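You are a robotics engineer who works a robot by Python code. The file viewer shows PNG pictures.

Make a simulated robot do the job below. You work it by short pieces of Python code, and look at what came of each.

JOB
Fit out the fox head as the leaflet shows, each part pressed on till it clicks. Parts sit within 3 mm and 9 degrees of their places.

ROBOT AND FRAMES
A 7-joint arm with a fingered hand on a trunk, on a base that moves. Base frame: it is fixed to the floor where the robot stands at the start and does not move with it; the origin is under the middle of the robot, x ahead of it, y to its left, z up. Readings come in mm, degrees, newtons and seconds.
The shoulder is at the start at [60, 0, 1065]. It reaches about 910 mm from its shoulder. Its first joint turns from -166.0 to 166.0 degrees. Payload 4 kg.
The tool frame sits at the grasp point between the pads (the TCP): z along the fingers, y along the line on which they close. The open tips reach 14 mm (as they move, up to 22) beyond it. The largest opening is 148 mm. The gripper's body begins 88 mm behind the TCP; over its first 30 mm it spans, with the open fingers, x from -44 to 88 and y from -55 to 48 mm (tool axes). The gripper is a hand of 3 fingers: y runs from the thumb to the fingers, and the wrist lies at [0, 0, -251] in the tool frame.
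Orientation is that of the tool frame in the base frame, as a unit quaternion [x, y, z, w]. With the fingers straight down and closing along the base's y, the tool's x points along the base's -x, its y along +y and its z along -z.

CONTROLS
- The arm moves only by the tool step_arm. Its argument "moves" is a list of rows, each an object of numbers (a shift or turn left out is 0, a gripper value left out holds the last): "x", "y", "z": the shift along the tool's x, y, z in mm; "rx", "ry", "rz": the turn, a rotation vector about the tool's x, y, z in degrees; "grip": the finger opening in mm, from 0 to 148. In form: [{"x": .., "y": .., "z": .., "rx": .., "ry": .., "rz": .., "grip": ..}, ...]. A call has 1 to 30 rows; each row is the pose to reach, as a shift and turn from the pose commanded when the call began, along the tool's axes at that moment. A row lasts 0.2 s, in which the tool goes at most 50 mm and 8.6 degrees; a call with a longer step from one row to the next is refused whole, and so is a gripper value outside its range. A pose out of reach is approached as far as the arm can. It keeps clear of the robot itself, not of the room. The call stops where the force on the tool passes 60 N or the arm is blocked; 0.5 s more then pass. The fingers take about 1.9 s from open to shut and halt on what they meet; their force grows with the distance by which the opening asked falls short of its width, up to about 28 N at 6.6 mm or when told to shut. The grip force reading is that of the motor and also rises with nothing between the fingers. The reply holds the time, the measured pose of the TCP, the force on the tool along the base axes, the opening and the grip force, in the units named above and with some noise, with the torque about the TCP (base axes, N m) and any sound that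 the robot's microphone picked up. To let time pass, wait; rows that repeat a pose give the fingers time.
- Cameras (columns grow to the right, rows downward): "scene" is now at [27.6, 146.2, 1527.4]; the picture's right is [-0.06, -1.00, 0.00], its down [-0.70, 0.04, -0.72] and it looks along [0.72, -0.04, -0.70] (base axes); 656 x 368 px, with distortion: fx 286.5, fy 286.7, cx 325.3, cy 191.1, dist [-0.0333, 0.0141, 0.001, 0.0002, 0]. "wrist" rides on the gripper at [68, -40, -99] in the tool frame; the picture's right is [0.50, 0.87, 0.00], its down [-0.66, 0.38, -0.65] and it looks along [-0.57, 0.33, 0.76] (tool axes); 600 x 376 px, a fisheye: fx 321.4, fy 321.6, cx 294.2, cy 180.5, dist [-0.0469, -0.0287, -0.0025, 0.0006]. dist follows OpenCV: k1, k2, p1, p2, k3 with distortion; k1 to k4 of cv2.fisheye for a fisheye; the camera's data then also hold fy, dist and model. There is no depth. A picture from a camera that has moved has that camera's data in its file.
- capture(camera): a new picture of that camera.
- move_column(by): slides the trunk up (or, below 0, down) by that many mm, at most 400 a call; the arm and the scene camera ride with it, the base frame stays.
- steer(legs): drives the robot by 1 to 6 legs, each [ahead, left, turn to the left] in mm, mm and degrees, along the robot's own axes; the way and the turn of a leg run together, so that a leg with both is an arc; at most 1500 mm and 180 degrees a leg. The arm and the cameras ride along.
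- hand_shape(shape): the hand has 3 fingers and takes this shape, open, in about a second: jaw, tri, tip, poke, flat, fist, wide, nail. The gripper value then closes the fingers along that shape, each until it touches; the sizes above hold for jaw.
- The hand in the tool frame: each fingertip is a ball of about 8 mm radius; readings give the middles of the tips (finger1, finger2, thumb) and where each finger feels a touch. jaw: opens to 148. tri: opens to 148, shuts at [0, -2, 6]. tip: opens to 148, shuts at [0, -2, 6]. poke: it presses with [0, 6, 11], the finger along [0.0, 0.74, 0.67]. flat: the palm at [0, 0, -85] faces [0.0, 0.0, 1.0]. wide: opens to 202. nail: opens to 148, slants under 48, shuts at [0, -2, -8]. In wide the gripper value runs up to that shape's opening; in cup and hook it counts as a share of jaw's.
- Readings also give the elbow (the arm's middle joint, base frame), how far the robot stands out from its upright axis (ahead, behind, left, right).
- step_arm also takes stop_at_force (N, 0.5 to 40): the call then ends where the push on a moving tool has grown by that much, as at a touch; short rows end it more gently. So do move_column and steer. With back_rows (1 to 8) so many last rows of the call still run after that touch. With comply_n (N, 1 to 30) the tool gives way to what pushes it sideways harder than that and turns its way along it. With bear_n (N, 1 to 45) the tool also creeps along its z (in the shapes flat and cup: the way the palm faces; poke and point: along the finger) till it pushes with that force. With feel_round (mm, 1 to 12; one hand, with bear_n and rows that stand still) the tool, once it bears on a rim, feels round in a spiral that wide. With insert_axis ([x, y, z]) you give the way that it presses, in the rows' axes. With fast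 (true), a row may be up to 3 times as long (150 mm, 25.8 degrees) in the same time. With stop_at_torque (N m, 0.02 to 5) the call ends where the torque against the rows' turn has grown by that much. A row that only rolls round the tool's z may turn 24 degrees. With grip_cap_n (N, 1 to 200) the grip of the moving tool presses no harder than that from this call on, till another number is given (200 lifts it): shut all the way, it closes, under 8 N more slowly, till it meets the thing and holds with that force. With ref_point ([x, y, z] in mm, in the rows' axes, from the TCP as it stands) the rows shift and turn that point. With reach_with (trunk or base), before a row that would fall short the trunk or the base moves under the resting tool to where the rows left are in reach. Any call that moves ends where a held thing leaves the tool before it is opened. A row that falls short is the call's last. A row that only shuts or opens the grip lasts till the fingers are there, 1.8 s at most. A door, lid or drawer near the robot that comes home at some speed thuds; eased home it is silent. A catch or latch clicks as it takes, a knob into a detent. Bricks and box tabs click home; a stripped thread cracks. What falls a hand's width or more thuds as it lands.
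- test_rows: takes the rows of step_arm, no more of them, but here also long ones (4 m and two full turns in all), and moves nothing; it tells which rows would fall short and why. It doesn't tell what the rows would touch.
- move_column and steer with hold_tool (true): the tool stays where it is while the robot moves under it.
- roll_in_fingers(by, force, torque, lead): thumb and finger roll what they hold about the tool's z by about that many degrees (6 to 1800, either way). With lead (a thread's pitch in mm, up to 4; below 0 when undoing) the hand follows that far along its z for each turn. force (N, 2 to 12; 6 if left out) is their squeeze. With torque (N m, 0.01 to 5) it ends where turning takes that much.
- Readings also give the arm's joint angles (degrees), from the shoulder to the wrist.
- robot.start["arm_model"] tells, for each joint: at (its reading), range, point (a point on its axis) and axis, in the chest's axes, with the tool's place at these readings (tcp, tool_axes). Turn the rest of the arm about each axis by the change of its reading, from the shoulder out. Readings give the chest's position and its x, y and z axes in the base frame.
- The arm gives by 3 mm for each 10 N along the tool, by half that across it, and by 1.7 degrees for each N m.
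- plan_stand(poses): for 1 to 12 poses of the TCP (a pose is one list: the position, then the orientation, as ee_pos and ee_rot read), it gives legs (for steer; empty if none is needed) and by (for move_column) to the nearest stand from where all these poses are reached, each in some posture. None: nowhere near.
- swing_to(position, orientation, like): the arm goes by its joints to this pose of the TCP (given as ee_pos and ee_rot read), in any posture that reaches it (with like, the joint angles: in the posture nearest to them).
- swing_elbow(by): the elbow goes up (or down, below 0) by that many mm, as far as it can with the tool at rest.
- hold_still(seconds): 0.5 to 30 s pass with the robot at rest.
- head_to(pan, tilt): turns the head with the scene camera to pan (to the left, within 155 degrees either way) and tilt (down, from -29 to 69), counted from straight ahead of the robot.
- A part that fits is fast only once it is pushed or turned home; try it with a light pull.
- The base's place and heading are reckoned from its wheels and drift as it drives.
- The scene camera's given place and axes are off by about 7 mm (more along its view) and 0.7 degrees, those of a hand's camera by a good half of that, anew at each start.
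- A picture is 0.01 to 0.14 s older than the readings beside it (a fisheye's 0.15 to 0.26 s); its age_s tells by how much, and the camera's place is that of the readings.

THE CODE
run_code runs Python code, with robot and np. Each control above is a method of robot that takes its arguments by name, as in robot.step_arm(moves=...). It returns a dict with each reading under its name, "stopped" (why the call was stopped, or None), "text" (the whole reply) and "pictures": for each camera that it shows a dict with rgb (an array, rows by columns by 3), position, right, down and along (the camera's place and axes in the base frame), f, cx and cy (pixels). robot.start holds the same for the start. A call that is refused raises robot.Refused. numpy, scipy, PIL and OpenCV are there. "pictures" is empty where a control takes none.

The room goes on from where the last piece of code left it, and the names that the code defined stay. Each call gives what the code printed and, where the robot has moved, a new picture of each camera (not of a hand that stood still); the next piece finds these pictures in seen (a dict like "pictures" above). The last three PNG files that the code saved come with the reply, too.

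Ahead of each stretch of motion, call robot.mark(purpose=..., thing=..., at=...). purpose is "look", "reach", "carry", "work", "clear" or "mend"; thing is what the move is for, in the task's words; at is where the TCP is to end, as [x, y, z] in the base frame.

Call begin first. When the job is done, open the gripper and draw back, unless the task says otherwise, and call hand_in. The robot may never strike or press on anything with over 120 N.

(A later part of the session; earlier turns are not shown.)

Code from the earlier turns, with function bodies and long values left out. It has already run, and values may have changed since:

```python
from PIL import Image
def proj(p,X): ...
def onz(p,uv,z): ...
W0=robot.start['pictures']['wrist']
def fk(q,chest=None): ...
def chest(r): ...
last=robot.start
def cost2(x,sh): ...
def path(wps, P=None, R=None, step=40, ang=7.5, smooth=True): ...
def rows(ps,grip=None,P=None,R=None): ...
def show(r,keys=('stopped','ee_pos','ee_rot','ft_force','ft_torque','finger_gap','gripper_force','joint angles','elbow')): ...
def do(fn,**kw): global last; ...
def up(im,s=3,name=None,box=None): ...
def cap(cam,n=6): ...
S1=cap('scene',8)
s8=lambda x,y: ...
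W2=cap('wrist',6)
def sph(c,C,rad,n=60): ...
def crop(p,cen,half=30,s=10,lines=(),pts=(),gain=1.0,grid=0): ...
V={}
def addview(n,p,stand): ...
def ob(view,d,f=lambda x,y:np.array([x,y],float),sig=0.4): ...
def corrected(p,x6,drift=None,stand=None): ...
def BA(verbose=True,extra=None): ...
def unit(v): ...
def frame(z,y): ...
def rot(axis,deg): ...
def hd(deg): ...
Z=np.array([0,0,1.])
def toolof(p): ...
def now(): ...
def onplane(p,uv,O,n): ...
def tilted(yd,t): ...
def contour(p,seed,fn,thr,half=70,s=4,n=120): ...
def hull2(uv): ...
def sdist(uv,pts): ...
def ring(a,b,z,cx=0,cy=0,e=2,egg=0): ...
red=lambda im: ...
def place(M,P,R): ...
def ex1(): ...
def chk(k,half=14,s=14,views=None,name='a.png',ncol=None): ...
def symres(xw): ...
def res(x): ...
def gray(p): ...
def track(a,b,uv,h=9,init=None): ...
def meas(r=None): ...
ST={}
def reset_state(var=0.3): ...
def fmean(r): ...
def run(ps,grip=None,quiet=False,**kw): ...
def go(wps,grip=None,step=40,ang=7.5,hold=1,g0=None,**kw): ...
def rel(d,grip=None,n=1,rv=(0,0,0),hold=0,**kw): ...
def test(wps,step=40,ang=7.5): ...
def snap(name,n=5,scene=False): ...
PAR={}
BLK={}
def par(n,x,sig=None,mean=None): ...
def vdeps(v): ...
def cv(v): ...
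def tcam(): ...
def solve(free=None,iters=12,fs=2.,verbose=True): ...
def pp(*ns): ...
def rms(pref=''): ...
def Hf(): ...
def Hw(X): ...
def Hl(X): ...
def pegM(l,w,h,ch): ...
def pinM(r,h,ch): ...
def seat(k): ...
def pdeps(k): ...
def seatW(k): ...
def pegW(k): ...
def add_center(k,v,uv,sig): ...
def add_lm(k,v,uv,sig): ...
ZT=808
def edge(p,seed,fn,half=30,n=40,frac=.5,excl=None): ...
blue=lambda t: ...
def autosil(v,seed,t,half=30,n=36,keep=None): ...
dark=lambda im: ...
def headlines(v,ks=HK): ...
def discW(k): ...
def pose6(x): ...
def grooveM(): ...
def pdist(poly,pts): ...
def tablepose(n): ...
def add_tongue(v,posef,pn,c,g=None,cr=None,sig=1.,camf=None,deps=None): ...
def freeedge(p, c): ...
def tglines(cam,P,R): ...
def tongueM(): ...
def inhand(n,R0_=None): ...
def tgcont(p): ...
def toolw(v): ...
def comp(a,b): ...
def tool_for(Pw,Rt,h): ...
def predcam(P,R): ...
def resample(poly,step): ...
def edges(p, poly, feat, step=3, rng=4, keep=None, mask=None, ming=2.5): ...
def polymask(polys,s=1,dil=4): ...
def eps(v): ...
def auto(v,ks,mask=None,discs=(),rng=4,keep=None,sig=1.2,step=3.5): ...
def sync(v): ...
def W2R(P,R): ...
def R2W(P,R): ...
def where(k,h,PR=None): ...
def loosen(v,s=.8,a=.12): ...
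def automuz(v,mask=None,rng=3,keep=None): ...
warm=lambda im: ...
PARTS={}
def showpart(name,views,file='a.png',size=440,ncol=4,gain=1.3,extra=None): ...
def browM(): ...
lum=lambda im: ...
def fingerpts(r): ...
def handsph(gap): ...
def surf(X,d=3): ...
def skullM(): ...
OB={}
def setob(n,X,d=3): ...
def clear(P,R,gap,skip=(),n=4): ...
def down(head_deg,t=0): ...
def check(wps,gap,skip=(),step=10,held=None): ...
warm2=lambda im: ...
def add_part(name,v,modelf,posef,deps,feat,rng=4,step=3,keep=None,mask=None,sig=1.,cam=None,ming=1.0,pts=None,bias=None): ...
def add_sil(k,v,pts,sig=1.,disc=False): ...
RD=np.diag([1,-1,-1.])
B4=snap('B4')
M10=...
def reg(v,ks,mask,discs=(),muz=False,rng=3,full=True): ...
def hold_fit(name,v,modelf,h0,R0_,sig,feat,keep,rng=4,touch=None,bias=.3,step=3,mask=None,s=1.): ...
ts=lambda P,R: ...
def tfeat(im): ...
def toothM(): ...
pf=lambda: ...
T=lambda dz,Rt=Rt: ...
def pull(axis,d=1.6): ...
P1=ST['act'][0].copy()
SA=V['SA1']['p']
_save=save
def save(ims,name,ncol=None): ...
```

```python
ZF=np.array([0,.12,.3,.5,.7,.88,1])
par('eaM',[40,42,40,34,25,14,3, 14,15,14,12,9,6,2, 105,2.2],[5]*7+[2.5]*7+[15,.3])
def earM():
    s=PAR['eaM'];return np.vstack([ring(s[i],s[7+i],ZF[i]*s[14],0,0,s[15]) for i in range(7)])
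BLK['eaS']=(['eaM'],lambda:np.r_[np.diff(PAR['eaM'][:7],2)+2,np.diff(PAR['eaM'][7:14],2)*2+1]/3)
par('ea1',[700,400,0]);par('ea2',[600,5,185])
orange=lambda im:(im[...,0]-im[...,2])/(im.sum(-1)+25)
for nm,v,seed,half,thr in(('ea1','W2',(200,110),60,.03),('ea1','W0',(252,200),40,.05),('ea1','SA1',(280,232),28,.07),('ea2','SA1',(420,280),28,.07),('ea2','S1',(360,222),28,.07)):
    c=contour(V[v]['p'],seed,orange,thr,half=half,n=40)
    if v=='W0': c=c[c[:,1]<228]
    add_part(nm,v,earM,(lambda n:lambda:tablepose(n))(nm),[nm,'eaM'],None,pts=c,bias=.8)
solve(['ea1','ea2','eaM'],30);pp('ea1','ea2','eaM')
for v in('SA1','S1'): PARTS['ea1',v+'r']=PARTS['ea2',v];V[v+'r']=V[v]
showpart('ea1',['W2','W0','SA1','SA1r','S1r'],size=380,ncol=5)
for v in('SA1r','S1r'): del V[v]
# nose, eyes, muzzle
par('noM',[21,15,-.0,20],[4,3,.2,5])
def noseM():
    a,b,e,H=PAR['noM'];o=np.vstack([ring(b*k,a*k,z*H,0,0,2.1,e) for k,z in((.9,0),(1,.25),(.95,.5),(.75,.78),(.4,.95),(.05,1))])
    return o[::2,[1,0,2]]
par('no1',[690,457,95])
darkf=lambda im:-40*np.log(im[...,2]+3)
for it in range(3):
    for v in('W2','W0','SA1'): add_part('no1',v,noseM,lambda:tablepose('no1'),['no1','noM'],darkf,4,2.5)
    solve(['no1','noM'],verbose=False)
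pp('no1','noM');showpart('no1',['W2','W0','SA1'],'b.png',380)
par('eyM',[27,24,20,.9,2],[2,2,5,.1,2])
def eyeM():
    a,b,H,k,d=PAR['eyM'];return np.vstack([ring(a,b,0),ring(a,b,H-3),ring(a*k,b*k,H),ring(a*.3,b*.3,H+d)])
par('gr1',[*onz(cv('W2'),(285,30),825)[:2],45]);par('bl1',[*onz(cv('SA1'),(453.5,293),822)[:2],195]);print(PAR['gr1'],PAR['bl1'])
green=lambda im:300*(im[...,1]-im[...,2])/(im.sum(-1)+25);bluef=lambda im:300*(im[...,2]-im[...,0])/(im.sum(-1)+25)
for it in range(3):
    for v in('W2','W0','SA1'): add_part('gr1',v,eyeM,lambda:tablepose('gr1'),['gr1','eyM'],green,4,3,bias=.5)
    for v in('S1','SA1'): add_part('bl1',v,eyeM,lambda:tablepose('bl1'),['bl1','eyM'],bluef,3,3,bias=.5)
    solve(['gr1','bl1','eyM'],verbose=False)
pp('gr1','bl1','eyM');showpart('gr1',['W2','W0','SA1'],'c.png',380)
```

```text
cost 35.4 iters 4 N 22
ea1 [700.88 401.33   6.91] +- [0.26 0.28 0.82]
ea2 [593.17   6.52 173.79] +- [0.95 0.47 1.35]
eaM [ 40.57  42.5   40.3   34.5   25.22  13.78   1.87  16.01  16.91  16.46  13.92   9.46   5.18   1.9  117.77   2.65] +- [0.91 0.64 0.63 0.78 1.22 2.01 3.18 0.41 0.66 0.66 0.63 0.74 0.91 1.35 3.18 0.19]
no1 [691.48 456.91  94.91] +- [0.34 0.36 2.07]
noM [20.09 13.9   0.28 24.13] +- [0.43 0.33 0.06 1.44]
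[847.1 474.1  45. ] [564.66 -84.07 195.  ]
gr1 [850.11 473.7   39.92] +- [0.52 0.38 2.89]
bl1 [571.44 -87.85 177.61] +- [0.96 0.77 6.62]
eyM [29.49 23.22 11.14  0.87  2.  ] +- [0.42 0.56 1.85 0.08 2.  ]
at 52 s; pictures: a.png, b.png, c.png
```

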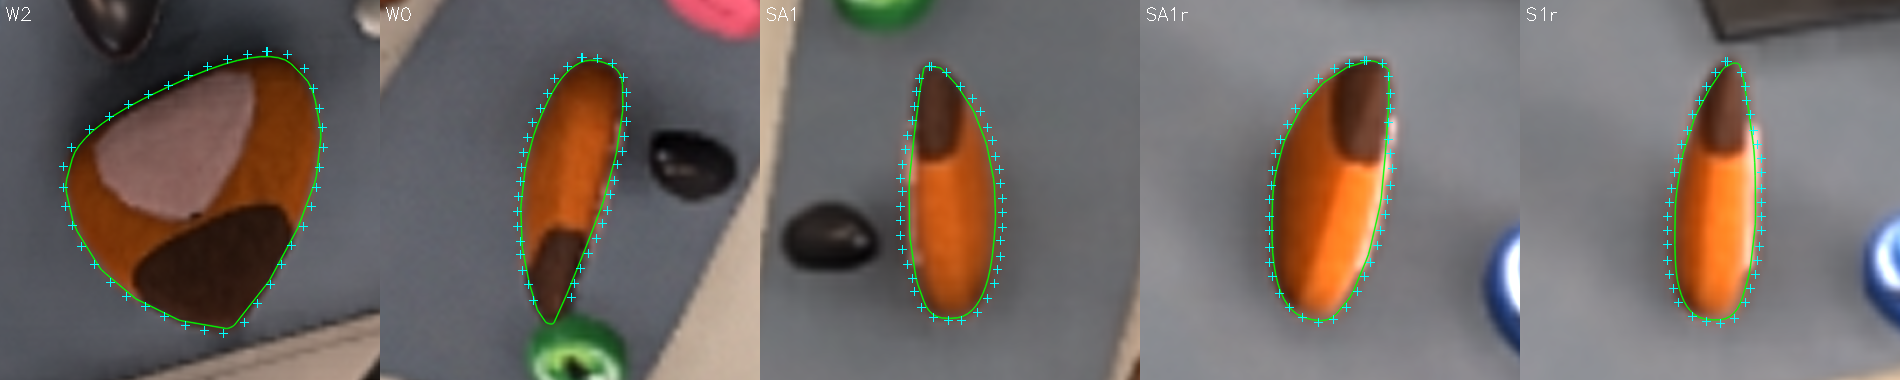

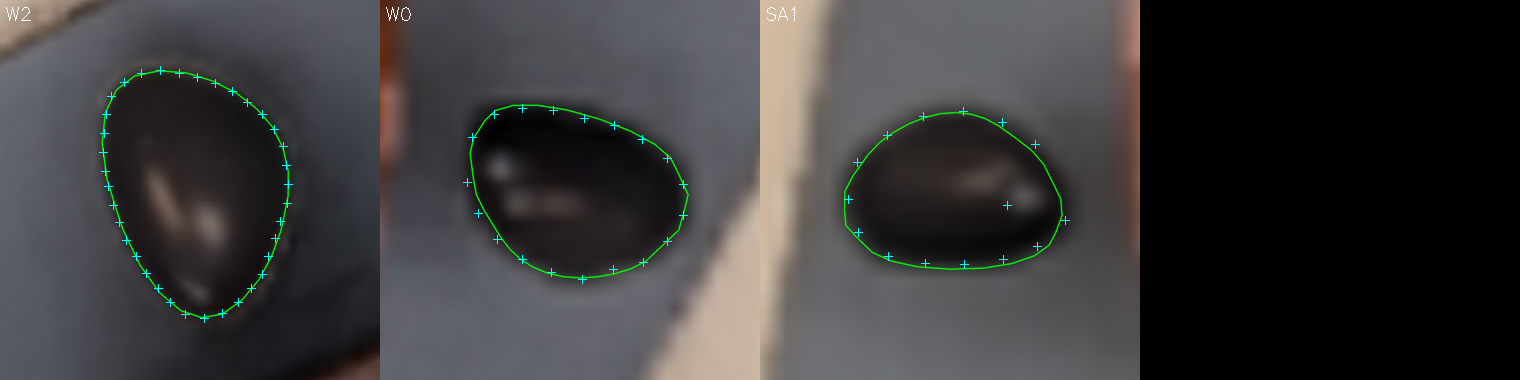

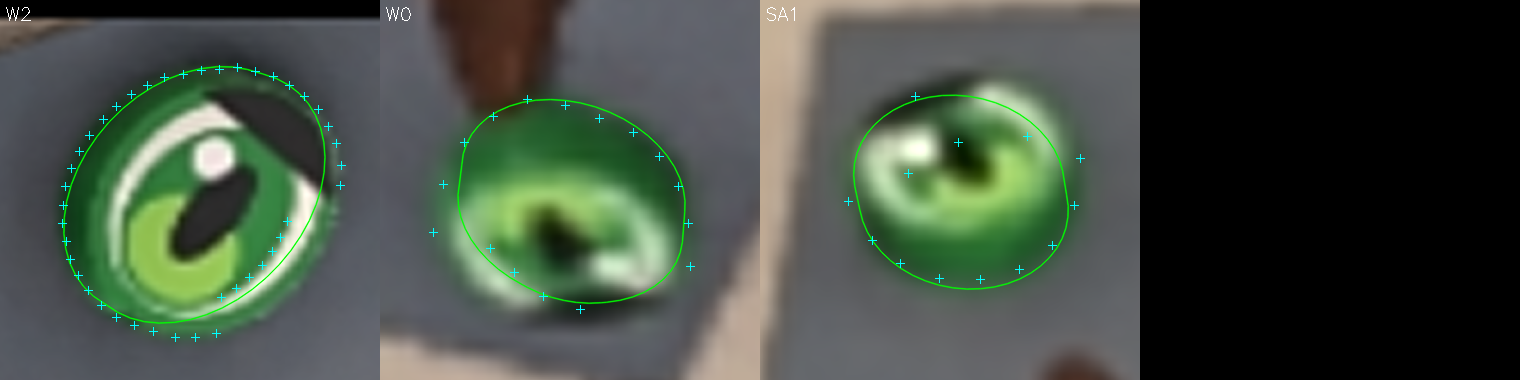

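```python
for k in [k for k in BLK if k.startswith(('p_gr1','p_bl1'))]: del BLK[k]
par('eyM',[28,25,22,.93,1],[2,2,5,.1,2]);PAR['gr1'][:]=[849,472,45]
setob('ea1',place(earM(),*tablepose('ea1')),4);setob('ea2',place(earM(),*tablepose('ea2')),4)
setob('no1',place(noseM(),*tablepose('no1')));setob('gr1',place(eyeM(),*tablepose('gr1')));setob('bl1',place(eyeM(),*tablepose('bl1')))
setob('muzzle',np.vstack([ring(44,30,0),ring(44,30,40),ring(28,20,82),ring(10,6,92)])@rot(Z,75).T+[487,401,ZT],4)
setob('tuft',np.vstack([ring(18,18,0),ring(30,30,60)])+[575,-238,ZT],4)
lb=np.array([PAR['LlfBN'],PAR['LlfTN'],PAR['LlfTF'],PAR['LlfTF']-PAR['LlfTN']+PAR['LlfBN']]);print(lb)
setob('leaflet',np.vstack([lb,lb-[0,5,0],[505,130,ZT],[935,98,ZT]]),6)
setob('toothR',place(toothM(),*seatW('thR')),2);setob('to2',place(toothM(),*tablepose('to2')),2)
Pt=tablepose('to2')[0];print(Pt)
for a in range(-180,0,10): print(a,clear(Pt+Z*17,down(a),29,('to2',),3),clear(Pt+Z*60,down(a),29,('to2',),1))
```

```text
[[ 523.99  327.87  812.48]
 [ 512.26  178.83 1072.07]
 [ 929.17  147.13 1072.86]
 [ 940.9   296.17  813.27]]
[770.45 422.8  808.  ]
-180 [(2.0, 'mat', 'f10'), (8.9, 'ea1', 'f10'), (28.0, 'gr1', 'th1')] [(15.8, 'ea1', 'f10')]
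-170 [(2.0, 'mat', 'f10'), (13.4, 'ea1', 'f10'), (25.4, 'gr1', 'th1')] [(19.7, 'ea1', 'f10')]
-160 [(2.0, 'mat', 'f10'), (13.1, 'ea1', 'f20'), (24.1, 'gr1', 'th1')] [(18.0, 'ea1', 'f20')]
-150 [(2.0, 'mat', 'f10'), (8.4, 'ea1', 'f20'), (24.6, 'gr1', 'th1')] [(14.2, 'ea1', 'f20')]
-140 [(2.0, 'mat', 'f10'), (2.4, 'ea1', 'f21'), (26.8, 'gr1', 'th1')] [(10.5, 'ea1', 'f20')]
-130 [(-5.0, 'ea1', 'f21'), (2.0, 'mat', 'f10'), (30.2, 'gr1', 'th1')] [(5.1, 'ea1', 'f21')]
-120 [(-10.7, 'ea1', 'f21'), (2.0, 'mat', 'f10'), (34.6, 'gr1', 'th0')] [(-2.5, 'ea1', 'f21')]
-110 [(-9.9, 'ea1', 'f20'), (2.0, 'mat', 'f10'), (39.0, 'gr1', 'th0')] [(-6.1, 'ea1', 'f21')]
-100 [(-10.3, 'ea1', 'f22'), (2.0, 'mat', 'f10'), (43.9, 'gr1', 'th0')] [(-2.0, 'ea1', 'f21')]
-90 [(-8.6, 'ea1', 'f21'), (2.0, 'mat', 'f10'), (41.0, 'gr1', 'f10')] [(4.0, 'ea1', 'f21')]
-80 [(-2.4, 'ea1', 'f21'), (2.0, 'mat', 'f10'), (36.3, 'gr1', 'f10')] [(8.5, 'ea1', 'f20')]
-70 [(2.0, 'mat', 'f10'), (3.8, 'ea1', 'f20'), (31.8, 'gr1', 'f11')] [(12.2, 'ea1', 'f20')]
-60 [(2.0, 'mat', 'f10'), (8.9, 'ea1', 'f20'), (28.0, 'gr1', 'f11')] [(15.8, 'ea1', 'f20')]
-50 [(2.0, 'mat', 'f10'), (13.4, 'ea1', 'f20'), (25.4, 'gr1', 'f11')] [(19.7, 'ea1', 'f20')]
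-40 [(2.0, 'mat', 'f10'), (13.1, 'ea1', 'th0'), (24.1, 'gr1', 'f11')] [(18.0, 'ea1', 'th0')]
-30 [(2.0, 'mat', 'f10'), (8.4, 'ea1', 'th0'), (24.6, 'gr1', 'f11')] [(14.2, 'ea1', 'th0')]
-20 [(2.0, 'mat', 'f10'), (2.4, 'ea1', 'th1'), (26.8, 'gr1', 'f11')] [(10.5, 'ea1', 'th0')]
-10 [(-5.0, 'ea1', 'th1'), (2.0, 'mat', 'f10'), (30.2, 'gr1', 'f11')] [(5.1, 'ea1', 'th1')]
at 52 s; pictures: none, as the robot has not moved
```

```python
def check(wps,gap,skip=(),step=10,held=None,n=5):
    ps=path(wps,ST['P'],ST['R'],step,3);best={}
    for i,(p,r) in enumerate(ps):
        p,r=R2W(p,r)
        for d,k,l in clear(p,r,gap,skip,6):
            if k not in best or d<best[k][0]: best[k]=(d,l,i)
        if held is not None:
            X=place(held,p,r)
            for k,t in OB.items():
                if k in skip: continue
                d=round(float(t.query(X)[0].min()),1)
                if 'H'+k not in best or d<best['H'+k][0]: best['H'+k]=(d,'held',i)
    o=sorted([(v[0],k,v[1],v[2]) for k,v in best.items()]);print(len(ps),o[:n]);return o[0][0]
def armclear(r=None):
    r=r or last;P,R,pts=fk(r['joint angles'],chest(r));o=[]
    for nm,a,b,rad in(('upper',pts[1],pts[3],70),('fore',pts[3],pts[5],58)):
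        X=a+np.linspace(0,1,20)[:,None]*(b-a)
        for k,t in OB.items(): o.append((round(float(t.query(X)[0].min()-rad)),k,nm))
    print('elbow',pts[3],sorted(o)[:2])
Pn,Rn=ST['act'];Rt=down(-46);Pt=tablepose('to2')[0];HA=Hf()[1][:,0];HB=Hf()[1][:,1]
w1=[(Pn+Z*22-HA*2,Rn),(Pn+Z*50-HA*35,Rn)]
w2=[(np.array([660,-60,1100.]),down(15)),(np.array([650,120,1135.]),down(-10)),(np.array([690,300,1115.]),down(-35)),(Pt+[-8,-5,175],Rt)]
check(w1,19,('peg_thR',));check(w1+w2,29,('peg_thR','toothR','tongue'));test(w1+w2);test([(Pt+Z*17,Rt)],50,8.5)
```

```text
7 [(2.8, 'toothR', 'f20', 0), (7.1, 'peg_eyeR', 'f22', 1), (7.6, 'tongue', 'f10', 0), (9.8, 'jaw', 'f10', 0), (9.8, 'skull', 'f21', 0)]
78 [(5.6, 'peg_eyeR', 'f22', 1), (7.8, 'skull', 'f21', 0), (10.4, 'peg_thL', 'f10', 0), (10.5, 'jaw', 'f10', 0), (10.9, 'peg_muz', 'f21', 0)]
20 would fall short: row 17, 18, 19, 20 (row 17: joint 1 at its end (1 is at the shoulder); short by 23.0 mm and 1.0 degrees; another posture of the arm reaches the last pose; with reach_with the robot looks for a place from which the rows are in reach)
fingertips at the last pose, as now bent (base frame): [[777.0, 423.0, 977.0], [763.0, 405.0, 977.0], [754.0, 425.0, 977.0]]
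12 would fall short: row 11, 12 (row 11: joint 1, 2 at its end (1 is at the shoulder); short by 37.0 mm and 5.0 degrees; another posture of the arm reaches the last pose; with reach_with the robot looks for a place from which the rows are in reach)
fingertips at the last pose, as now bent (base frame): [[784.0, 428.0, 819.0], [771.0, 410.0, 819.0], [762.0, 430.0, 819.0]]
at 52 s; pictures: scene, wrist
```

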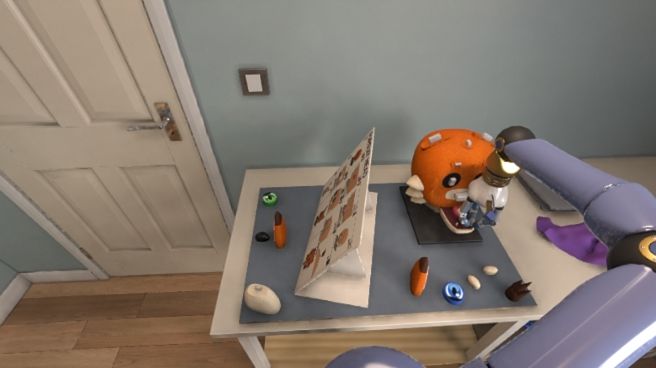

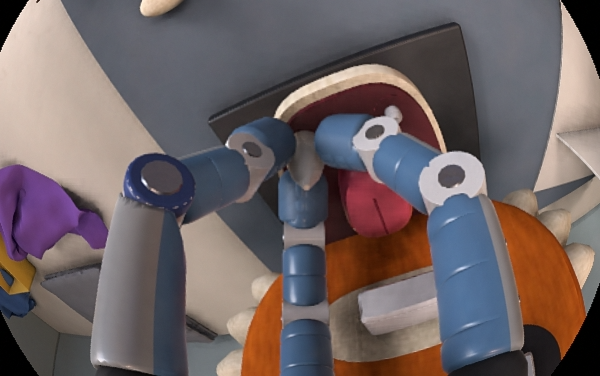

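```python
def test(wps,step=40,ang=7.5,short=True):
    ps=path(wps,ST['P'],ST['R'],step,ang)
    if len(ps)>30: ps=[ps[int(round(i))] for i in np.linspace(0,len(ps)-1,30)]
    t=robot.test_rows(moves=rows(ps,None,ST['P'],ST['R']))['text'];print(len(ps),t.split('\n')[0] if short else t);return t.startswith('every')
for x,z in((600,1140),(560,1140),(520,1140),(580,1180),(480,1130)):
    w2=[(np.array([x+20,-60,z-40.]),down(15)),(np.array([x,100,z]),down(-10)),(np.array([x+20,290,z-5]),down(-35)),(Pt+[-8,-5,175],Rt)]
    print(x,z,end=' ');test(w1+w2+[(Pt+Z*17,Rt)])
```

```text
600 1140 25 would fall short: row 18, 19, 20, 21, 22, 23, 24, 25 (row 18: joint 1 at its end (1 is at the shoulder); short by 9.0 mm and 0.0 degrees; another posture of the arm reaches the last pose; with reach_with the robot looks for a place from which the rows are in reach)
560 1140 26 every row is in reach
520 1140 28 every row is in reach
580 1180 27 every row is in reach
480 1130 29 every row is in reach
at 52 s; pictures: scene, wrist
```

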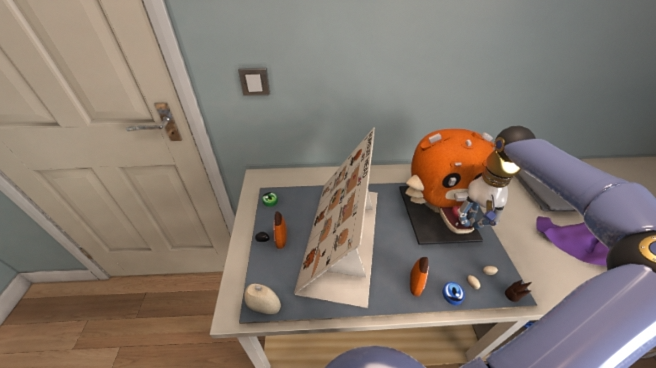

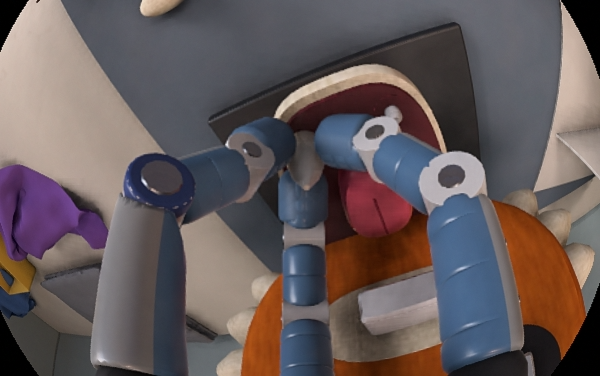

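```python
x,z=550,1145
w2=[(np.array([x+40,-60,z-45.]),down(15)),(np.array([x,100,z]),down(-10)),(np.array([x+25,290,z-10]),down(-35)),(Pt+[-8,-3,165],Rt)]
assert test(w1+w2+[(Pt+Z*17,Rt)]);assert check(w1+w2,29,('peg_thR','toothR','tongue'))>4
robot.mark(purpose='clear',thing='tooth',at=w1[-1][0].tolist())
r=rel(-Z*1.2,grip=19,quiet=True)
r=go(w1,step=15,hold=0,quiet=True)
robot.mark(purpose='reach',thing='tooth',at=(Pt+Z*17).tolist())
r=go(w2,grip=29,step=42,hold=2);armclear()
C1=snap('C1',scene=True);loosen('C1',1)
def partlines(v,L): return [hull2(proj(cv(v),place(m(),*tablepose(k))))[0] for m,k in L]
LEFT=[(toothM,'to2'),(earM,'ea1'),(noseM,'no1'),(eyeM,'gr1')]
save(crop(C1,(300,188),(300,188),3,partlines('C1',LEFT),gain=1.3),'a.png')
```

```text
26 every row is in reach
89 [(5.6, 'peg_eyeR', 'f22', 1), (7.8, 'skull', 'f21', 0), (10.5, 'jaw', 'f10', 0), (10.5, 'peg_thL', 'f10', 0), (10.9, 'peg_muz', 'f21', 0)]
{'stopped': None, 'ee_pos': [762.5, 420.8, 973.4], 'ee_rot': [0.894, 0.449, -0.002, -0.001], 'ft_force': [0.5, 0.1, -0.2], 'ft_torque': [-0.03, 0.01, 0.01], 'finger_gap': 29.9, 'gripper_force': 0.0, 'joint angles': [-37.6, 61.0, -43.1, 39.3, 36.8, 88.6, 57.7], 'elbow': [467.8, 284.5, 1206.0]}
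['mean force: [0.58, 0.39, 0.08]', "joints allow a turn about the tool's z of: [120.0, -240.0]"]
err [-0.19  0.62 -0.32] [-0.07  0.33 -0.02] tips [[18.6, 10.7, 5.7], [-20.0, 10.6, 6.4], [0.4, -22.3, 6.0]]
elbow [ 469.29  282.94 1203.85] [(79, 'leaflet', 'upper'), (115, 'leaflet', 'fore')]
at 59 s; pictures: scene, wrist, a.png
```

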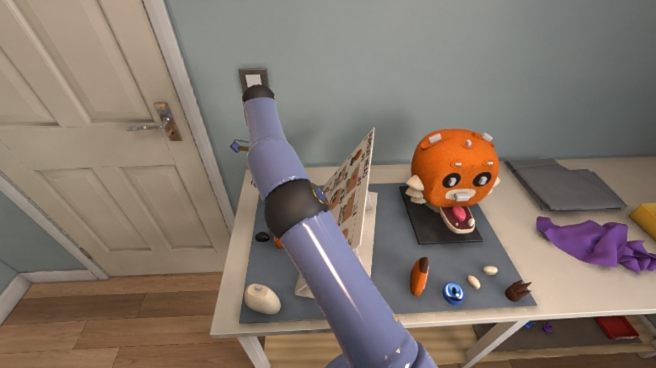

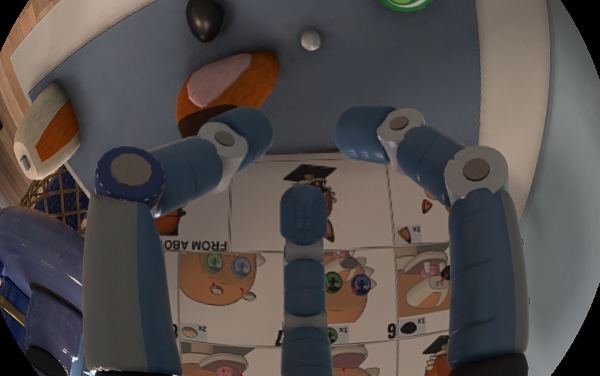

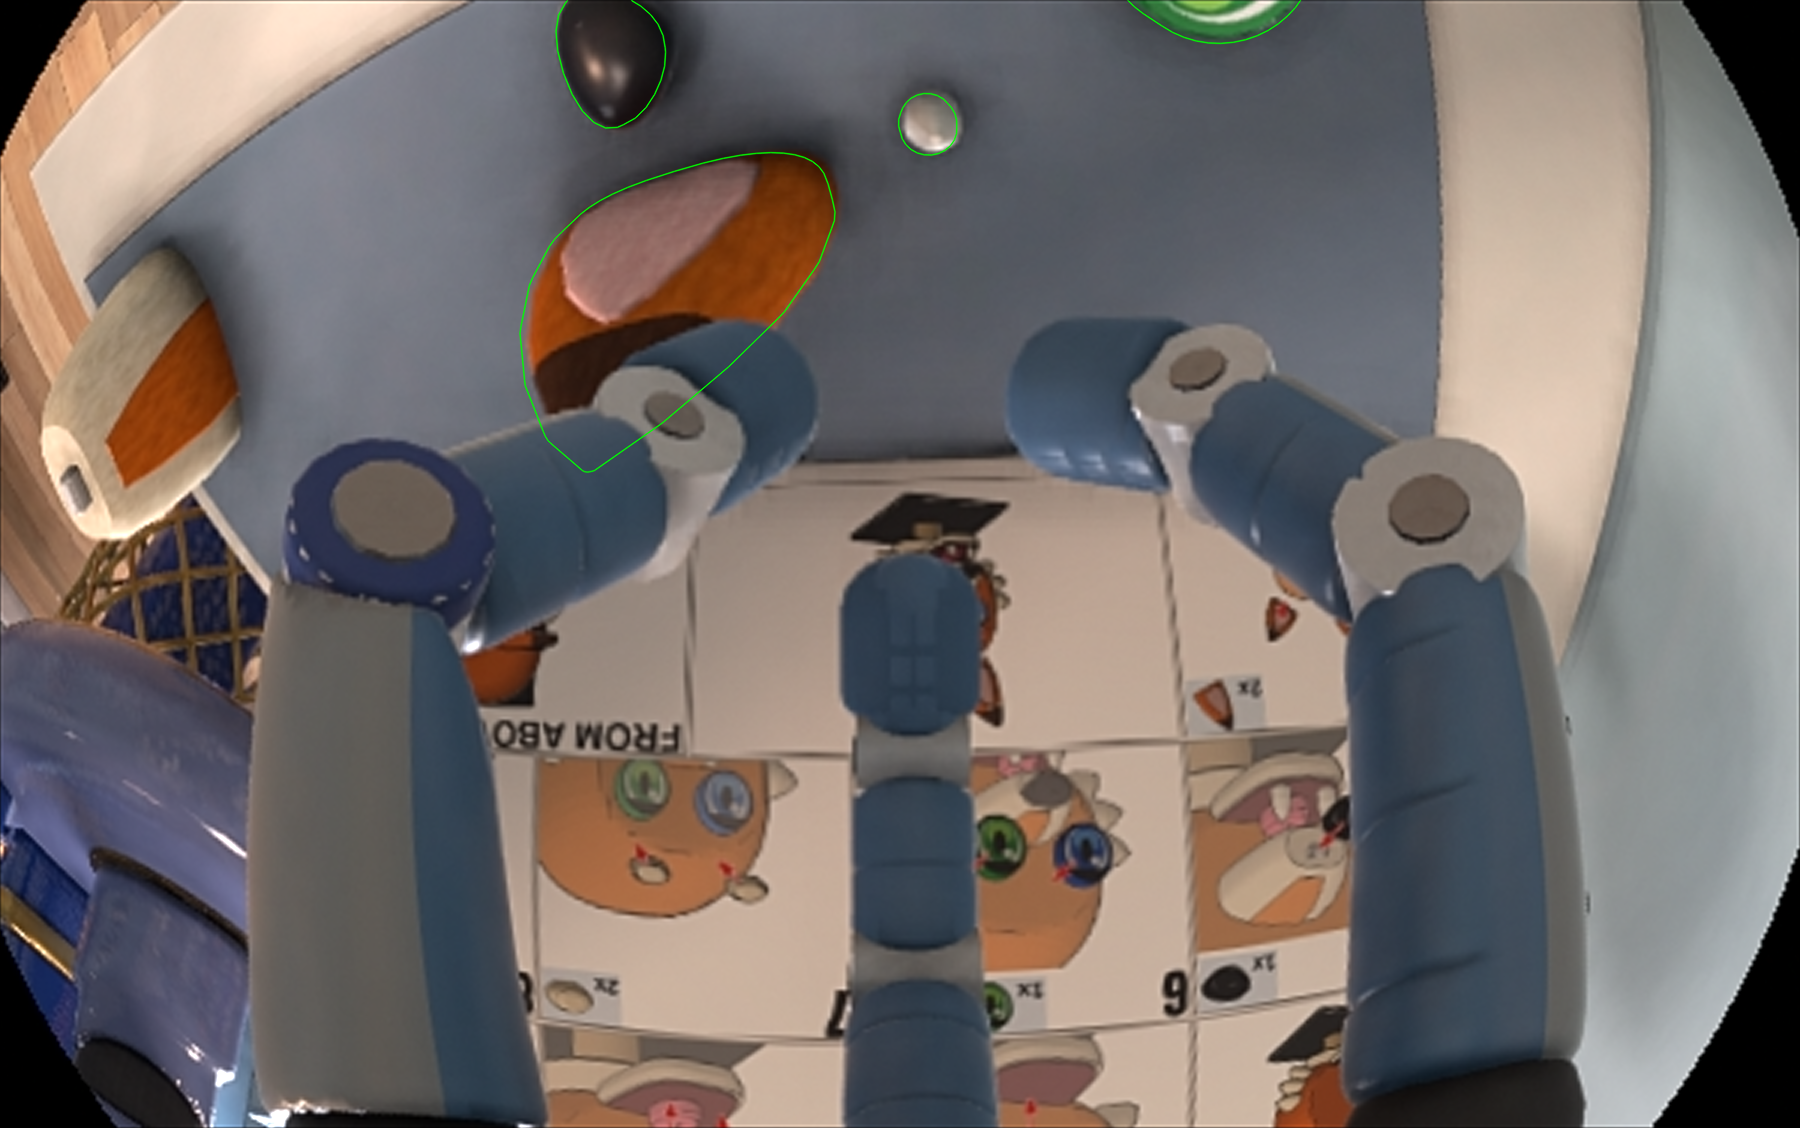

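```python
for it in range(2):
    add_part('to2','C1',toothM,lambda:tablepose('to2'),['to2','toM'],warm2,3,2.5)
    add_part('no1','C1',noseM,lambda:tablepose('no1'),['no1','noM'],darkf,4,3)
    solve(['to2','no1','noM','vC1'],verbose=False)
sync('C1');Pt=tablepose('to2')[0];print(Pt)
assert check([(Pt+Z*52,Rt)],29,('to2',))>6
r=go([(Pt+Z*52,Rt)],step=25,hold=2);armclear()
C2=snap('C2');loosen('C2',1)
for it in range(2):
    add_part('to2','C2',toothM,lambda:tablepose('to2'),['to2','toM'],lambda im:60*np.log(im[...,0]+5),4,3,sig=1.,bias=.3)
    solve(['to2','vC2'],verbose=False)
print(toolw('C2')[0]-tablepose('to2')[0])
save(crop(C2,(300,188),(300,188),3,partlines('C2',LEFT),PARTS['to2','C2'][3],gain=1.3),'a.png');showpart('to2',['C1','C2'],'b.png',ncol=2)
```

```text
[770.34 423.39 808.  ]
12 [(19.0, 'ea1', 'f20', 11), (37.0, 'mat', 'f10', 11), (40.6, 'gr1', 'f10', 11), (50.1, 'no1', 'th0', 11), (86.6, 'leaflet', 'f21', 11)]
{'stopped': None, 'ee_pos': [770.9, 422.5, 861.2], 'ee_rot': [0.894, 0.448, 0.001, 0.001], 'ft_force': [0.2, 0.7, 0.3], 'ft_torque': [-0.02, -0.01, -0.01], 'finger_gap': 29.9, 'gripper_force': 0.1, 'joint angles': [-39.2, 68.7, -42.6, 46.4, 40.5, 75.7, 54.6], 'elbow': [474.0, 302.6, 1164.0]}
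['mean force: [0.12, -0.2, -0.22]', "joints allow a turn about the tool's z of: [120.0, -240.0]"]
err [ 0.73 -0.53  0.85] [-0.08 -0.07  0.01] tips [[18.6, 10.7, 5.7], [-20.0, 10.6, 6.4], [0.4, -22.3, 6.0]]
elbow [ 473.95  302.68 1164.58] [(66, 'leaflet', 'upper'), (101, 'leaflet', 'fore')]
[-0.24 -0.64 53.03]
at 60 s; pictures: scene, wrist, a.png, b.png
```

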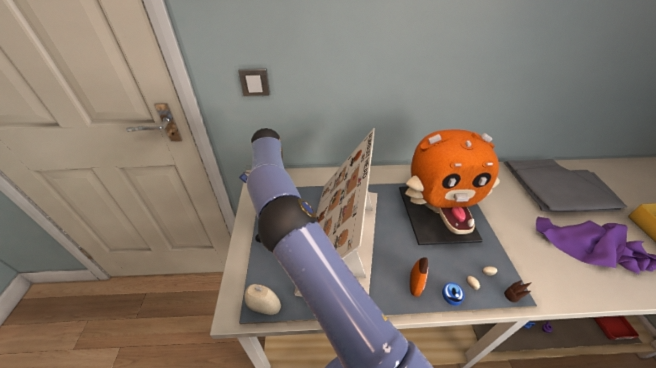

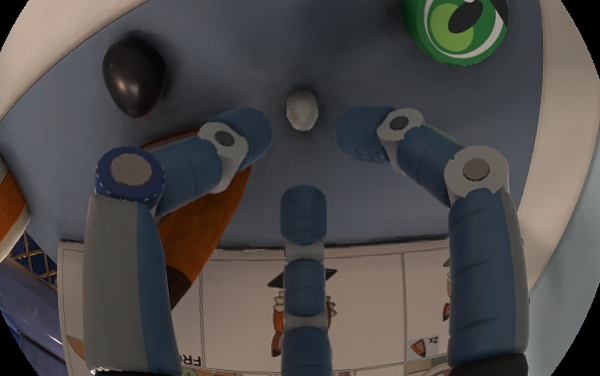

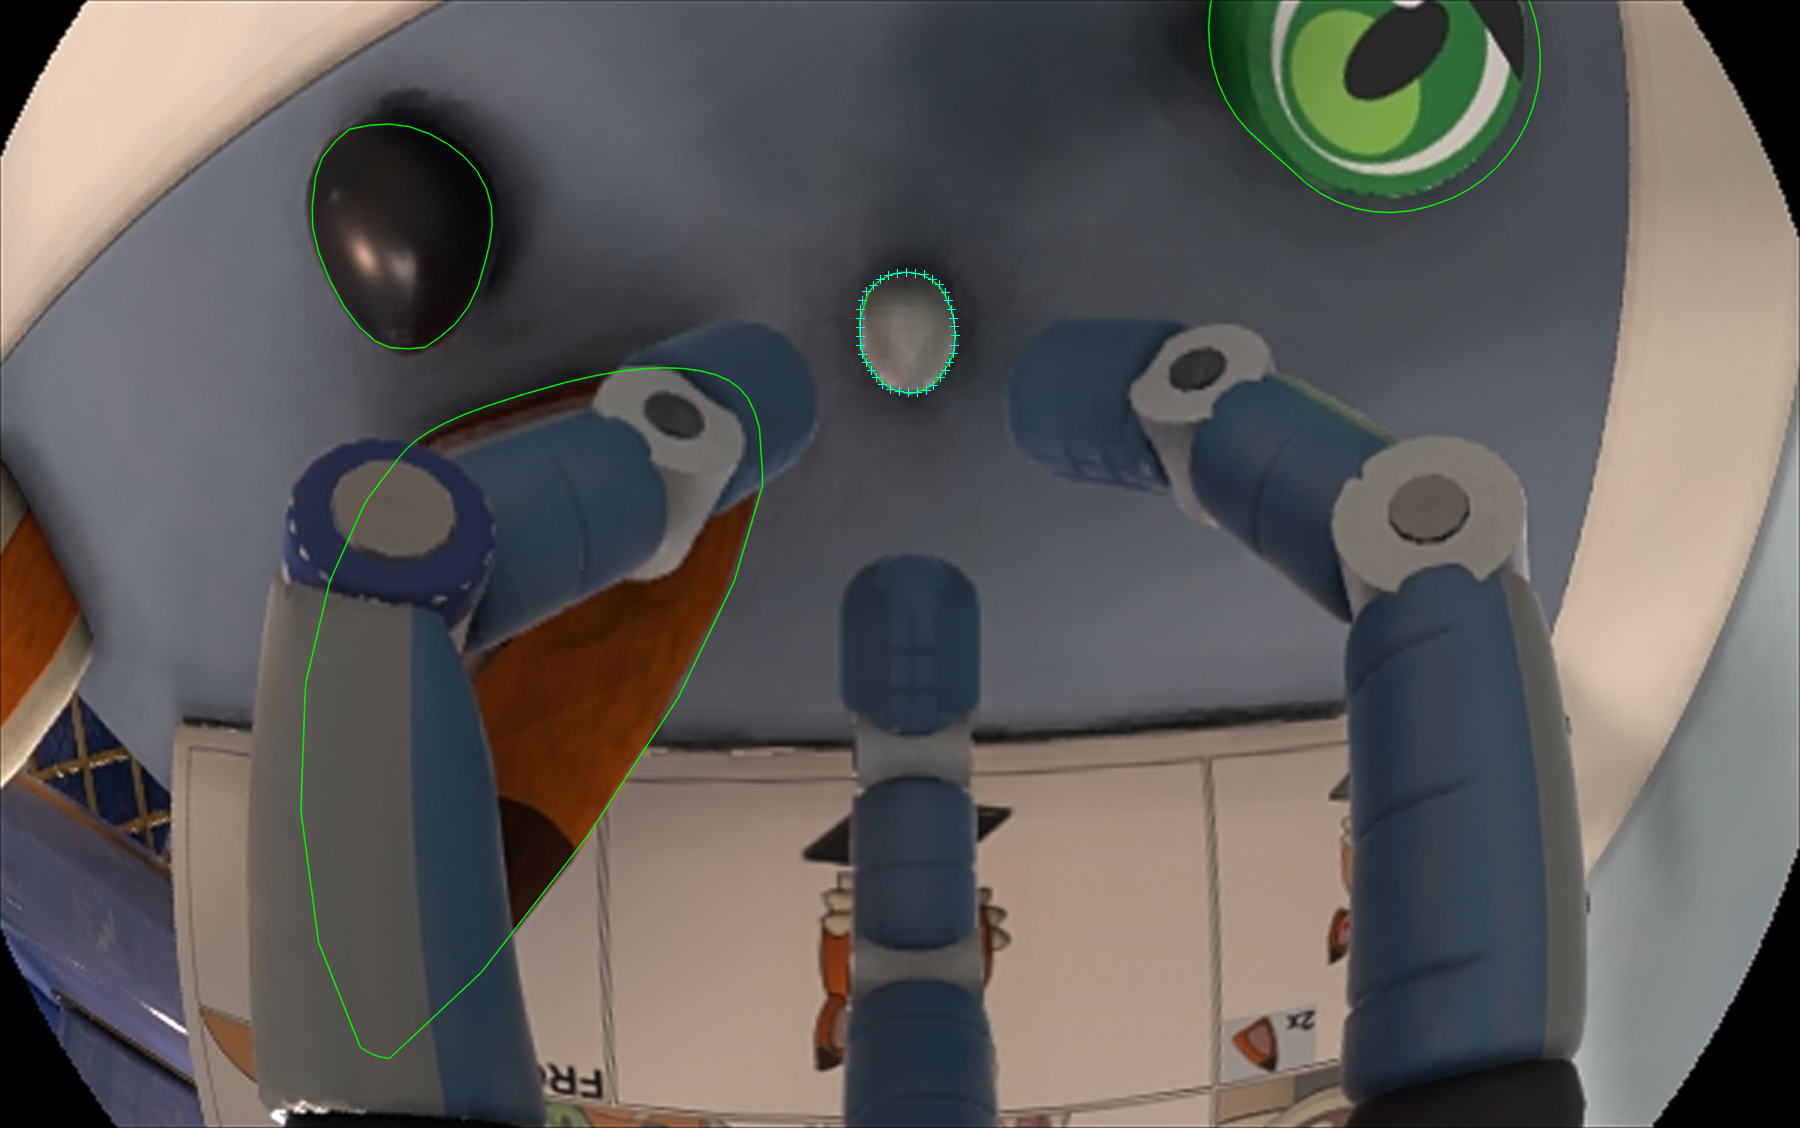

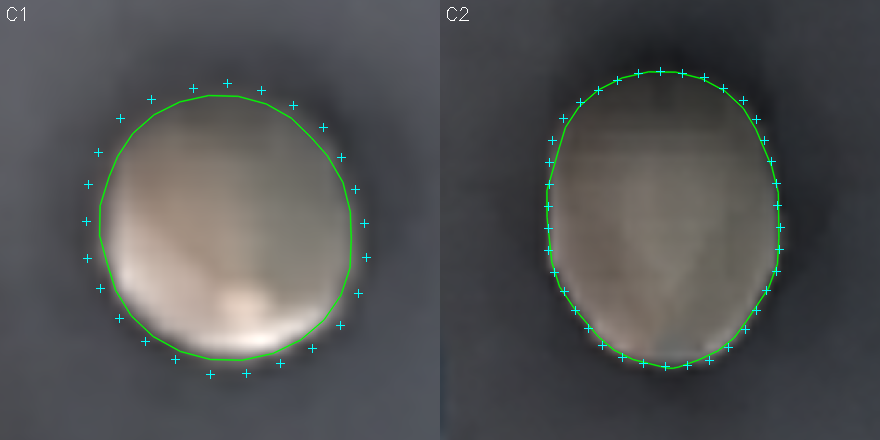

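```python
sync('C2');Pt=tablepose('to2')[0]
assert check([(Pt+Z*16.8,Rt)],29,('to2',))>1
r=go([(Pt+Z*16.8,Rt)],step=10,hold=1,stop_at_force=3)
C3=snap('C3',3);loosen('C3',1.2)
for it in range(2):
    add_part('to2','C3',toothM,lambda:tablepose('to2'),['to2','toM'],lambda im:60*np.log(im[...,0]+5),4,3,sig=1.,bias=.3)
    solve(['to2','vC3'],verbose=False)
e=toolw('C3')[0]-tablepose('to2')[0]-Z*16.8;print('off',e)
showpart('to2',['C3'],'b.png',ncol=1)
```

```text
4 [(1.8, 'mat', 'f10', 3), (14.5, 'ea1', 'body', 3), (24.2, 'gr1', 'f11', 3), (33.9, 'no1', 'th1', 3), (69.0, 'leaflet', 'f21', 3)]
{'stopped': None, 'ee_pos': [773.5, 424.8, 824.7], 'ee_rot': [0.894, 0.448, 0.0, 0.001], 'ft_force': [1.0, 0.3, -0.6], 'ft_torque': [0.04, -0.01, 0.0], 'finger_gap': 29.9, 'gripper_force': 0.1, 'joint angles': [-38.7, 71.9, -41.3, 46.0, 41.0, 72.7, 54.7], 'elbow': [479.2, 305.5, 1149.6]}
["joints allow a turn about the tool's z of: [120.0, -240.0]"]
err [2.88 1.16 0.16] [-0.08  0.02  0.02] tips [[18.6, 10.7, 5.7], [-20.0, 10.6, 6.4], [0.4, -22.3, 6.0]]
off [0.83 0.12 0.5 ]
at 62 s; pictures: scene, wrist, b.png
```

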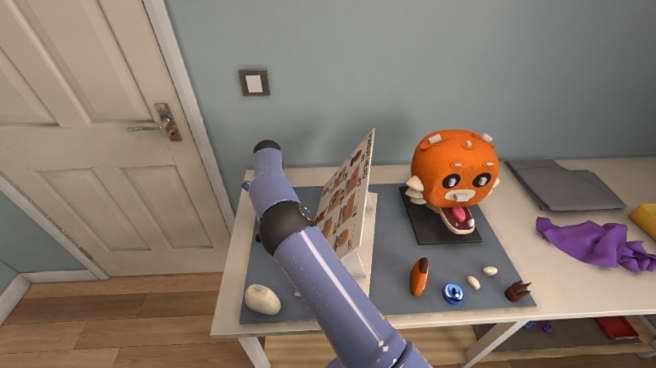

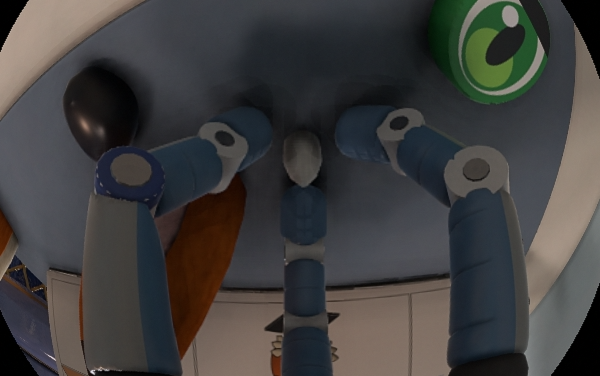

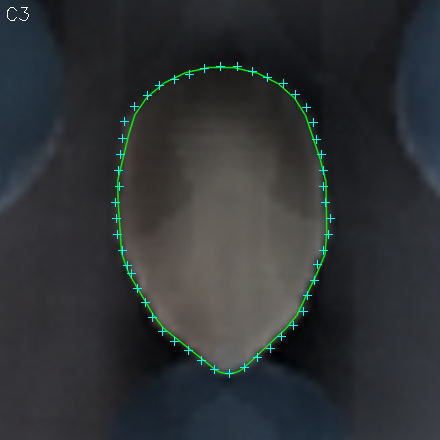

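```python
sync('C3');Pt=tablepose('to2')[0]
r=run([(Pt+Z*16.8,Rt)],quiet=True)
r=rel([0,0,0],grip=0,hold=1,grip_cap_n=10)
C4=snap('C4',3);OB.pop('to2')
h=(np.array([.3,0,16.6]),RD);Ps,Rs=seatW('thL');R2=down(-35)
T=lambda dz,da=0,db=0:W2R(Ps+Z*dz+HA*da+HB*db-R2@h[0],R2)
wps=[(Pt+Z*150,Rt),(np.array([620,320,1130.]),down(-42)),(np.array([570,130,1150.]),down(-38)),(np.array([620,-40,1090.]),R2),T(55,-28),T(30,-10),T(24,-2)]
check(wps,11,held=place(toothM(),*h),n=7);test(wps+[T(0)],44)
```

```text
{'stopped': None, 'ee_pos': [772.9, 424.7, 823.3], 'ee_rot': [0.894, 0.449, 0.001, -0.003], 'ft_force': [-0.3, 0.5, 0.9], 'ft_torque': [0.0, 0.01, 0.01], 'finger_gap': 12.3, 'gripper_force': 9.9, 'joint angles': [-38.7, 71.5, -41.0, 46.8, 41.2, 72.1, 54.2], 'elbow': [477.1, 303.2, 1149.4]}
['mean force: [-0.03, -0.06, 0.42]', 'touch: [[6.1, 3.3, 5.3], [-6.8, 3.7, 6.5], [0.0, -7.4, 5.1]]', "joints allow a turn about the tool's z of: [120.0, -240.0]"]
err [ 0.83  0.67 -0.68] [ 0.15  0.1  -0.02] tips [[10.7, 6.4, 5.2], [-12.0, 7.2, 5.4], [-0.1, -12.2, 5.6]]
96 [(7.0, 'peg_eyeL', 'f12', 95), (11.2, 'mat', 'f20', 0), (13.2, 'skull', 'f11', 95), (15.1, 'peg_muz', 'f11', 95), (15.4, 'toothR', 'f20', 95), (18.0, 'ea1', 'f20', 0), (18.1, 'Htongue', 'held', 95)]
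23 every row is in reach
at 64 s; pictures: scene, wrist
```

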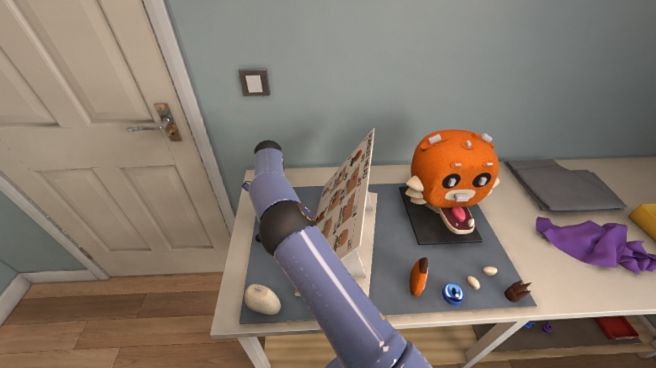

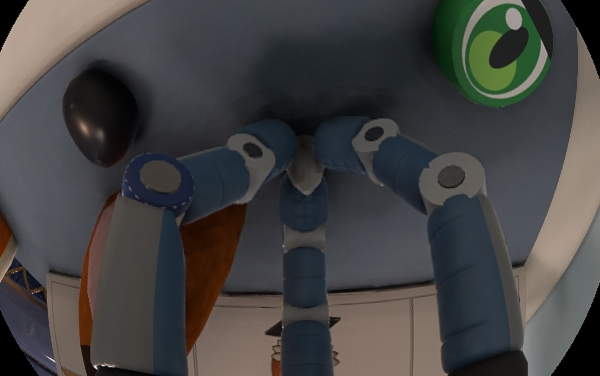

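```python
def multi(segs,grip=None,hold=2,**kw):
    ps=[];P,R=ST['P'],ST['R']
    for wps,step in segs:
        ps+=path(wps,P,R,step,min(8,step/3));P,R=ps[-1]
    ps+=[ps[-1]]*hold
    while len(ps)>30:
        cut=ps[:24];ps=ps[24:];run(cut,grip,quiet=True,**kw);assert not last['stopped'],last['stopped']
    return run(ps,grip,**kw)
robot.mark(purpose='carry',thing='tooth',at=T(0)[0].tolist())
r=multi([([(Pt+Z*50,Rt)],17),(wps[:4]+[T(70,-36)],44),([T(32,-12),T(24,-2)],18)])
C5=snap('C5');loosen('C5',1);reg('C5',['thL'],M10,['eyeL','eyeR'],True,full=False)
save(crop(C5,(330,188),(250,188),3.6,headlines('C5'),eps('C5')),'a.png');save([crop(p,(303,150),(35,55),8,gain=1.6,grid=10) for p in (B4,C5)],'c.png')
```

```text
{'stopped': None, 'ee_pos': [715.9, -96.1, 952.6], 'ee_rot': [0.849, 0.529, 0.001, 0.001], 'ft_force': [0.7, -0.1, -0.5], 'ft_torque': [-0.01, 0.0, -0.03], 'finger_gap': 12.3, 'gripper_force': 10.0, 'joint angles': [-113.8, -44.9, -121.8, 88.1, -39.8, 69.5, 34.0], 'elbow': [403.9, -117.9, 1289.5]}
['mean force: [0.3, 0.25, -0.01]', 'touch: [[6.4, 4.3, 4.4], [-6.6, 3.7, 6.0], [0.1, -7.0, 5.3]]', "joints allow a turn about the tool's z of: [150.0, -220.0]"]
err [-1.93 -1.17 -1.94] [ 0.06 -0.15 -0.45] tips [[10.7, 6.4, 5.2], [-12.0, 7.2, 5.4], [-0.1, -12.2, 5.6]]
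at 70 s; pictures: scene, wrist, a.png, c.png
```

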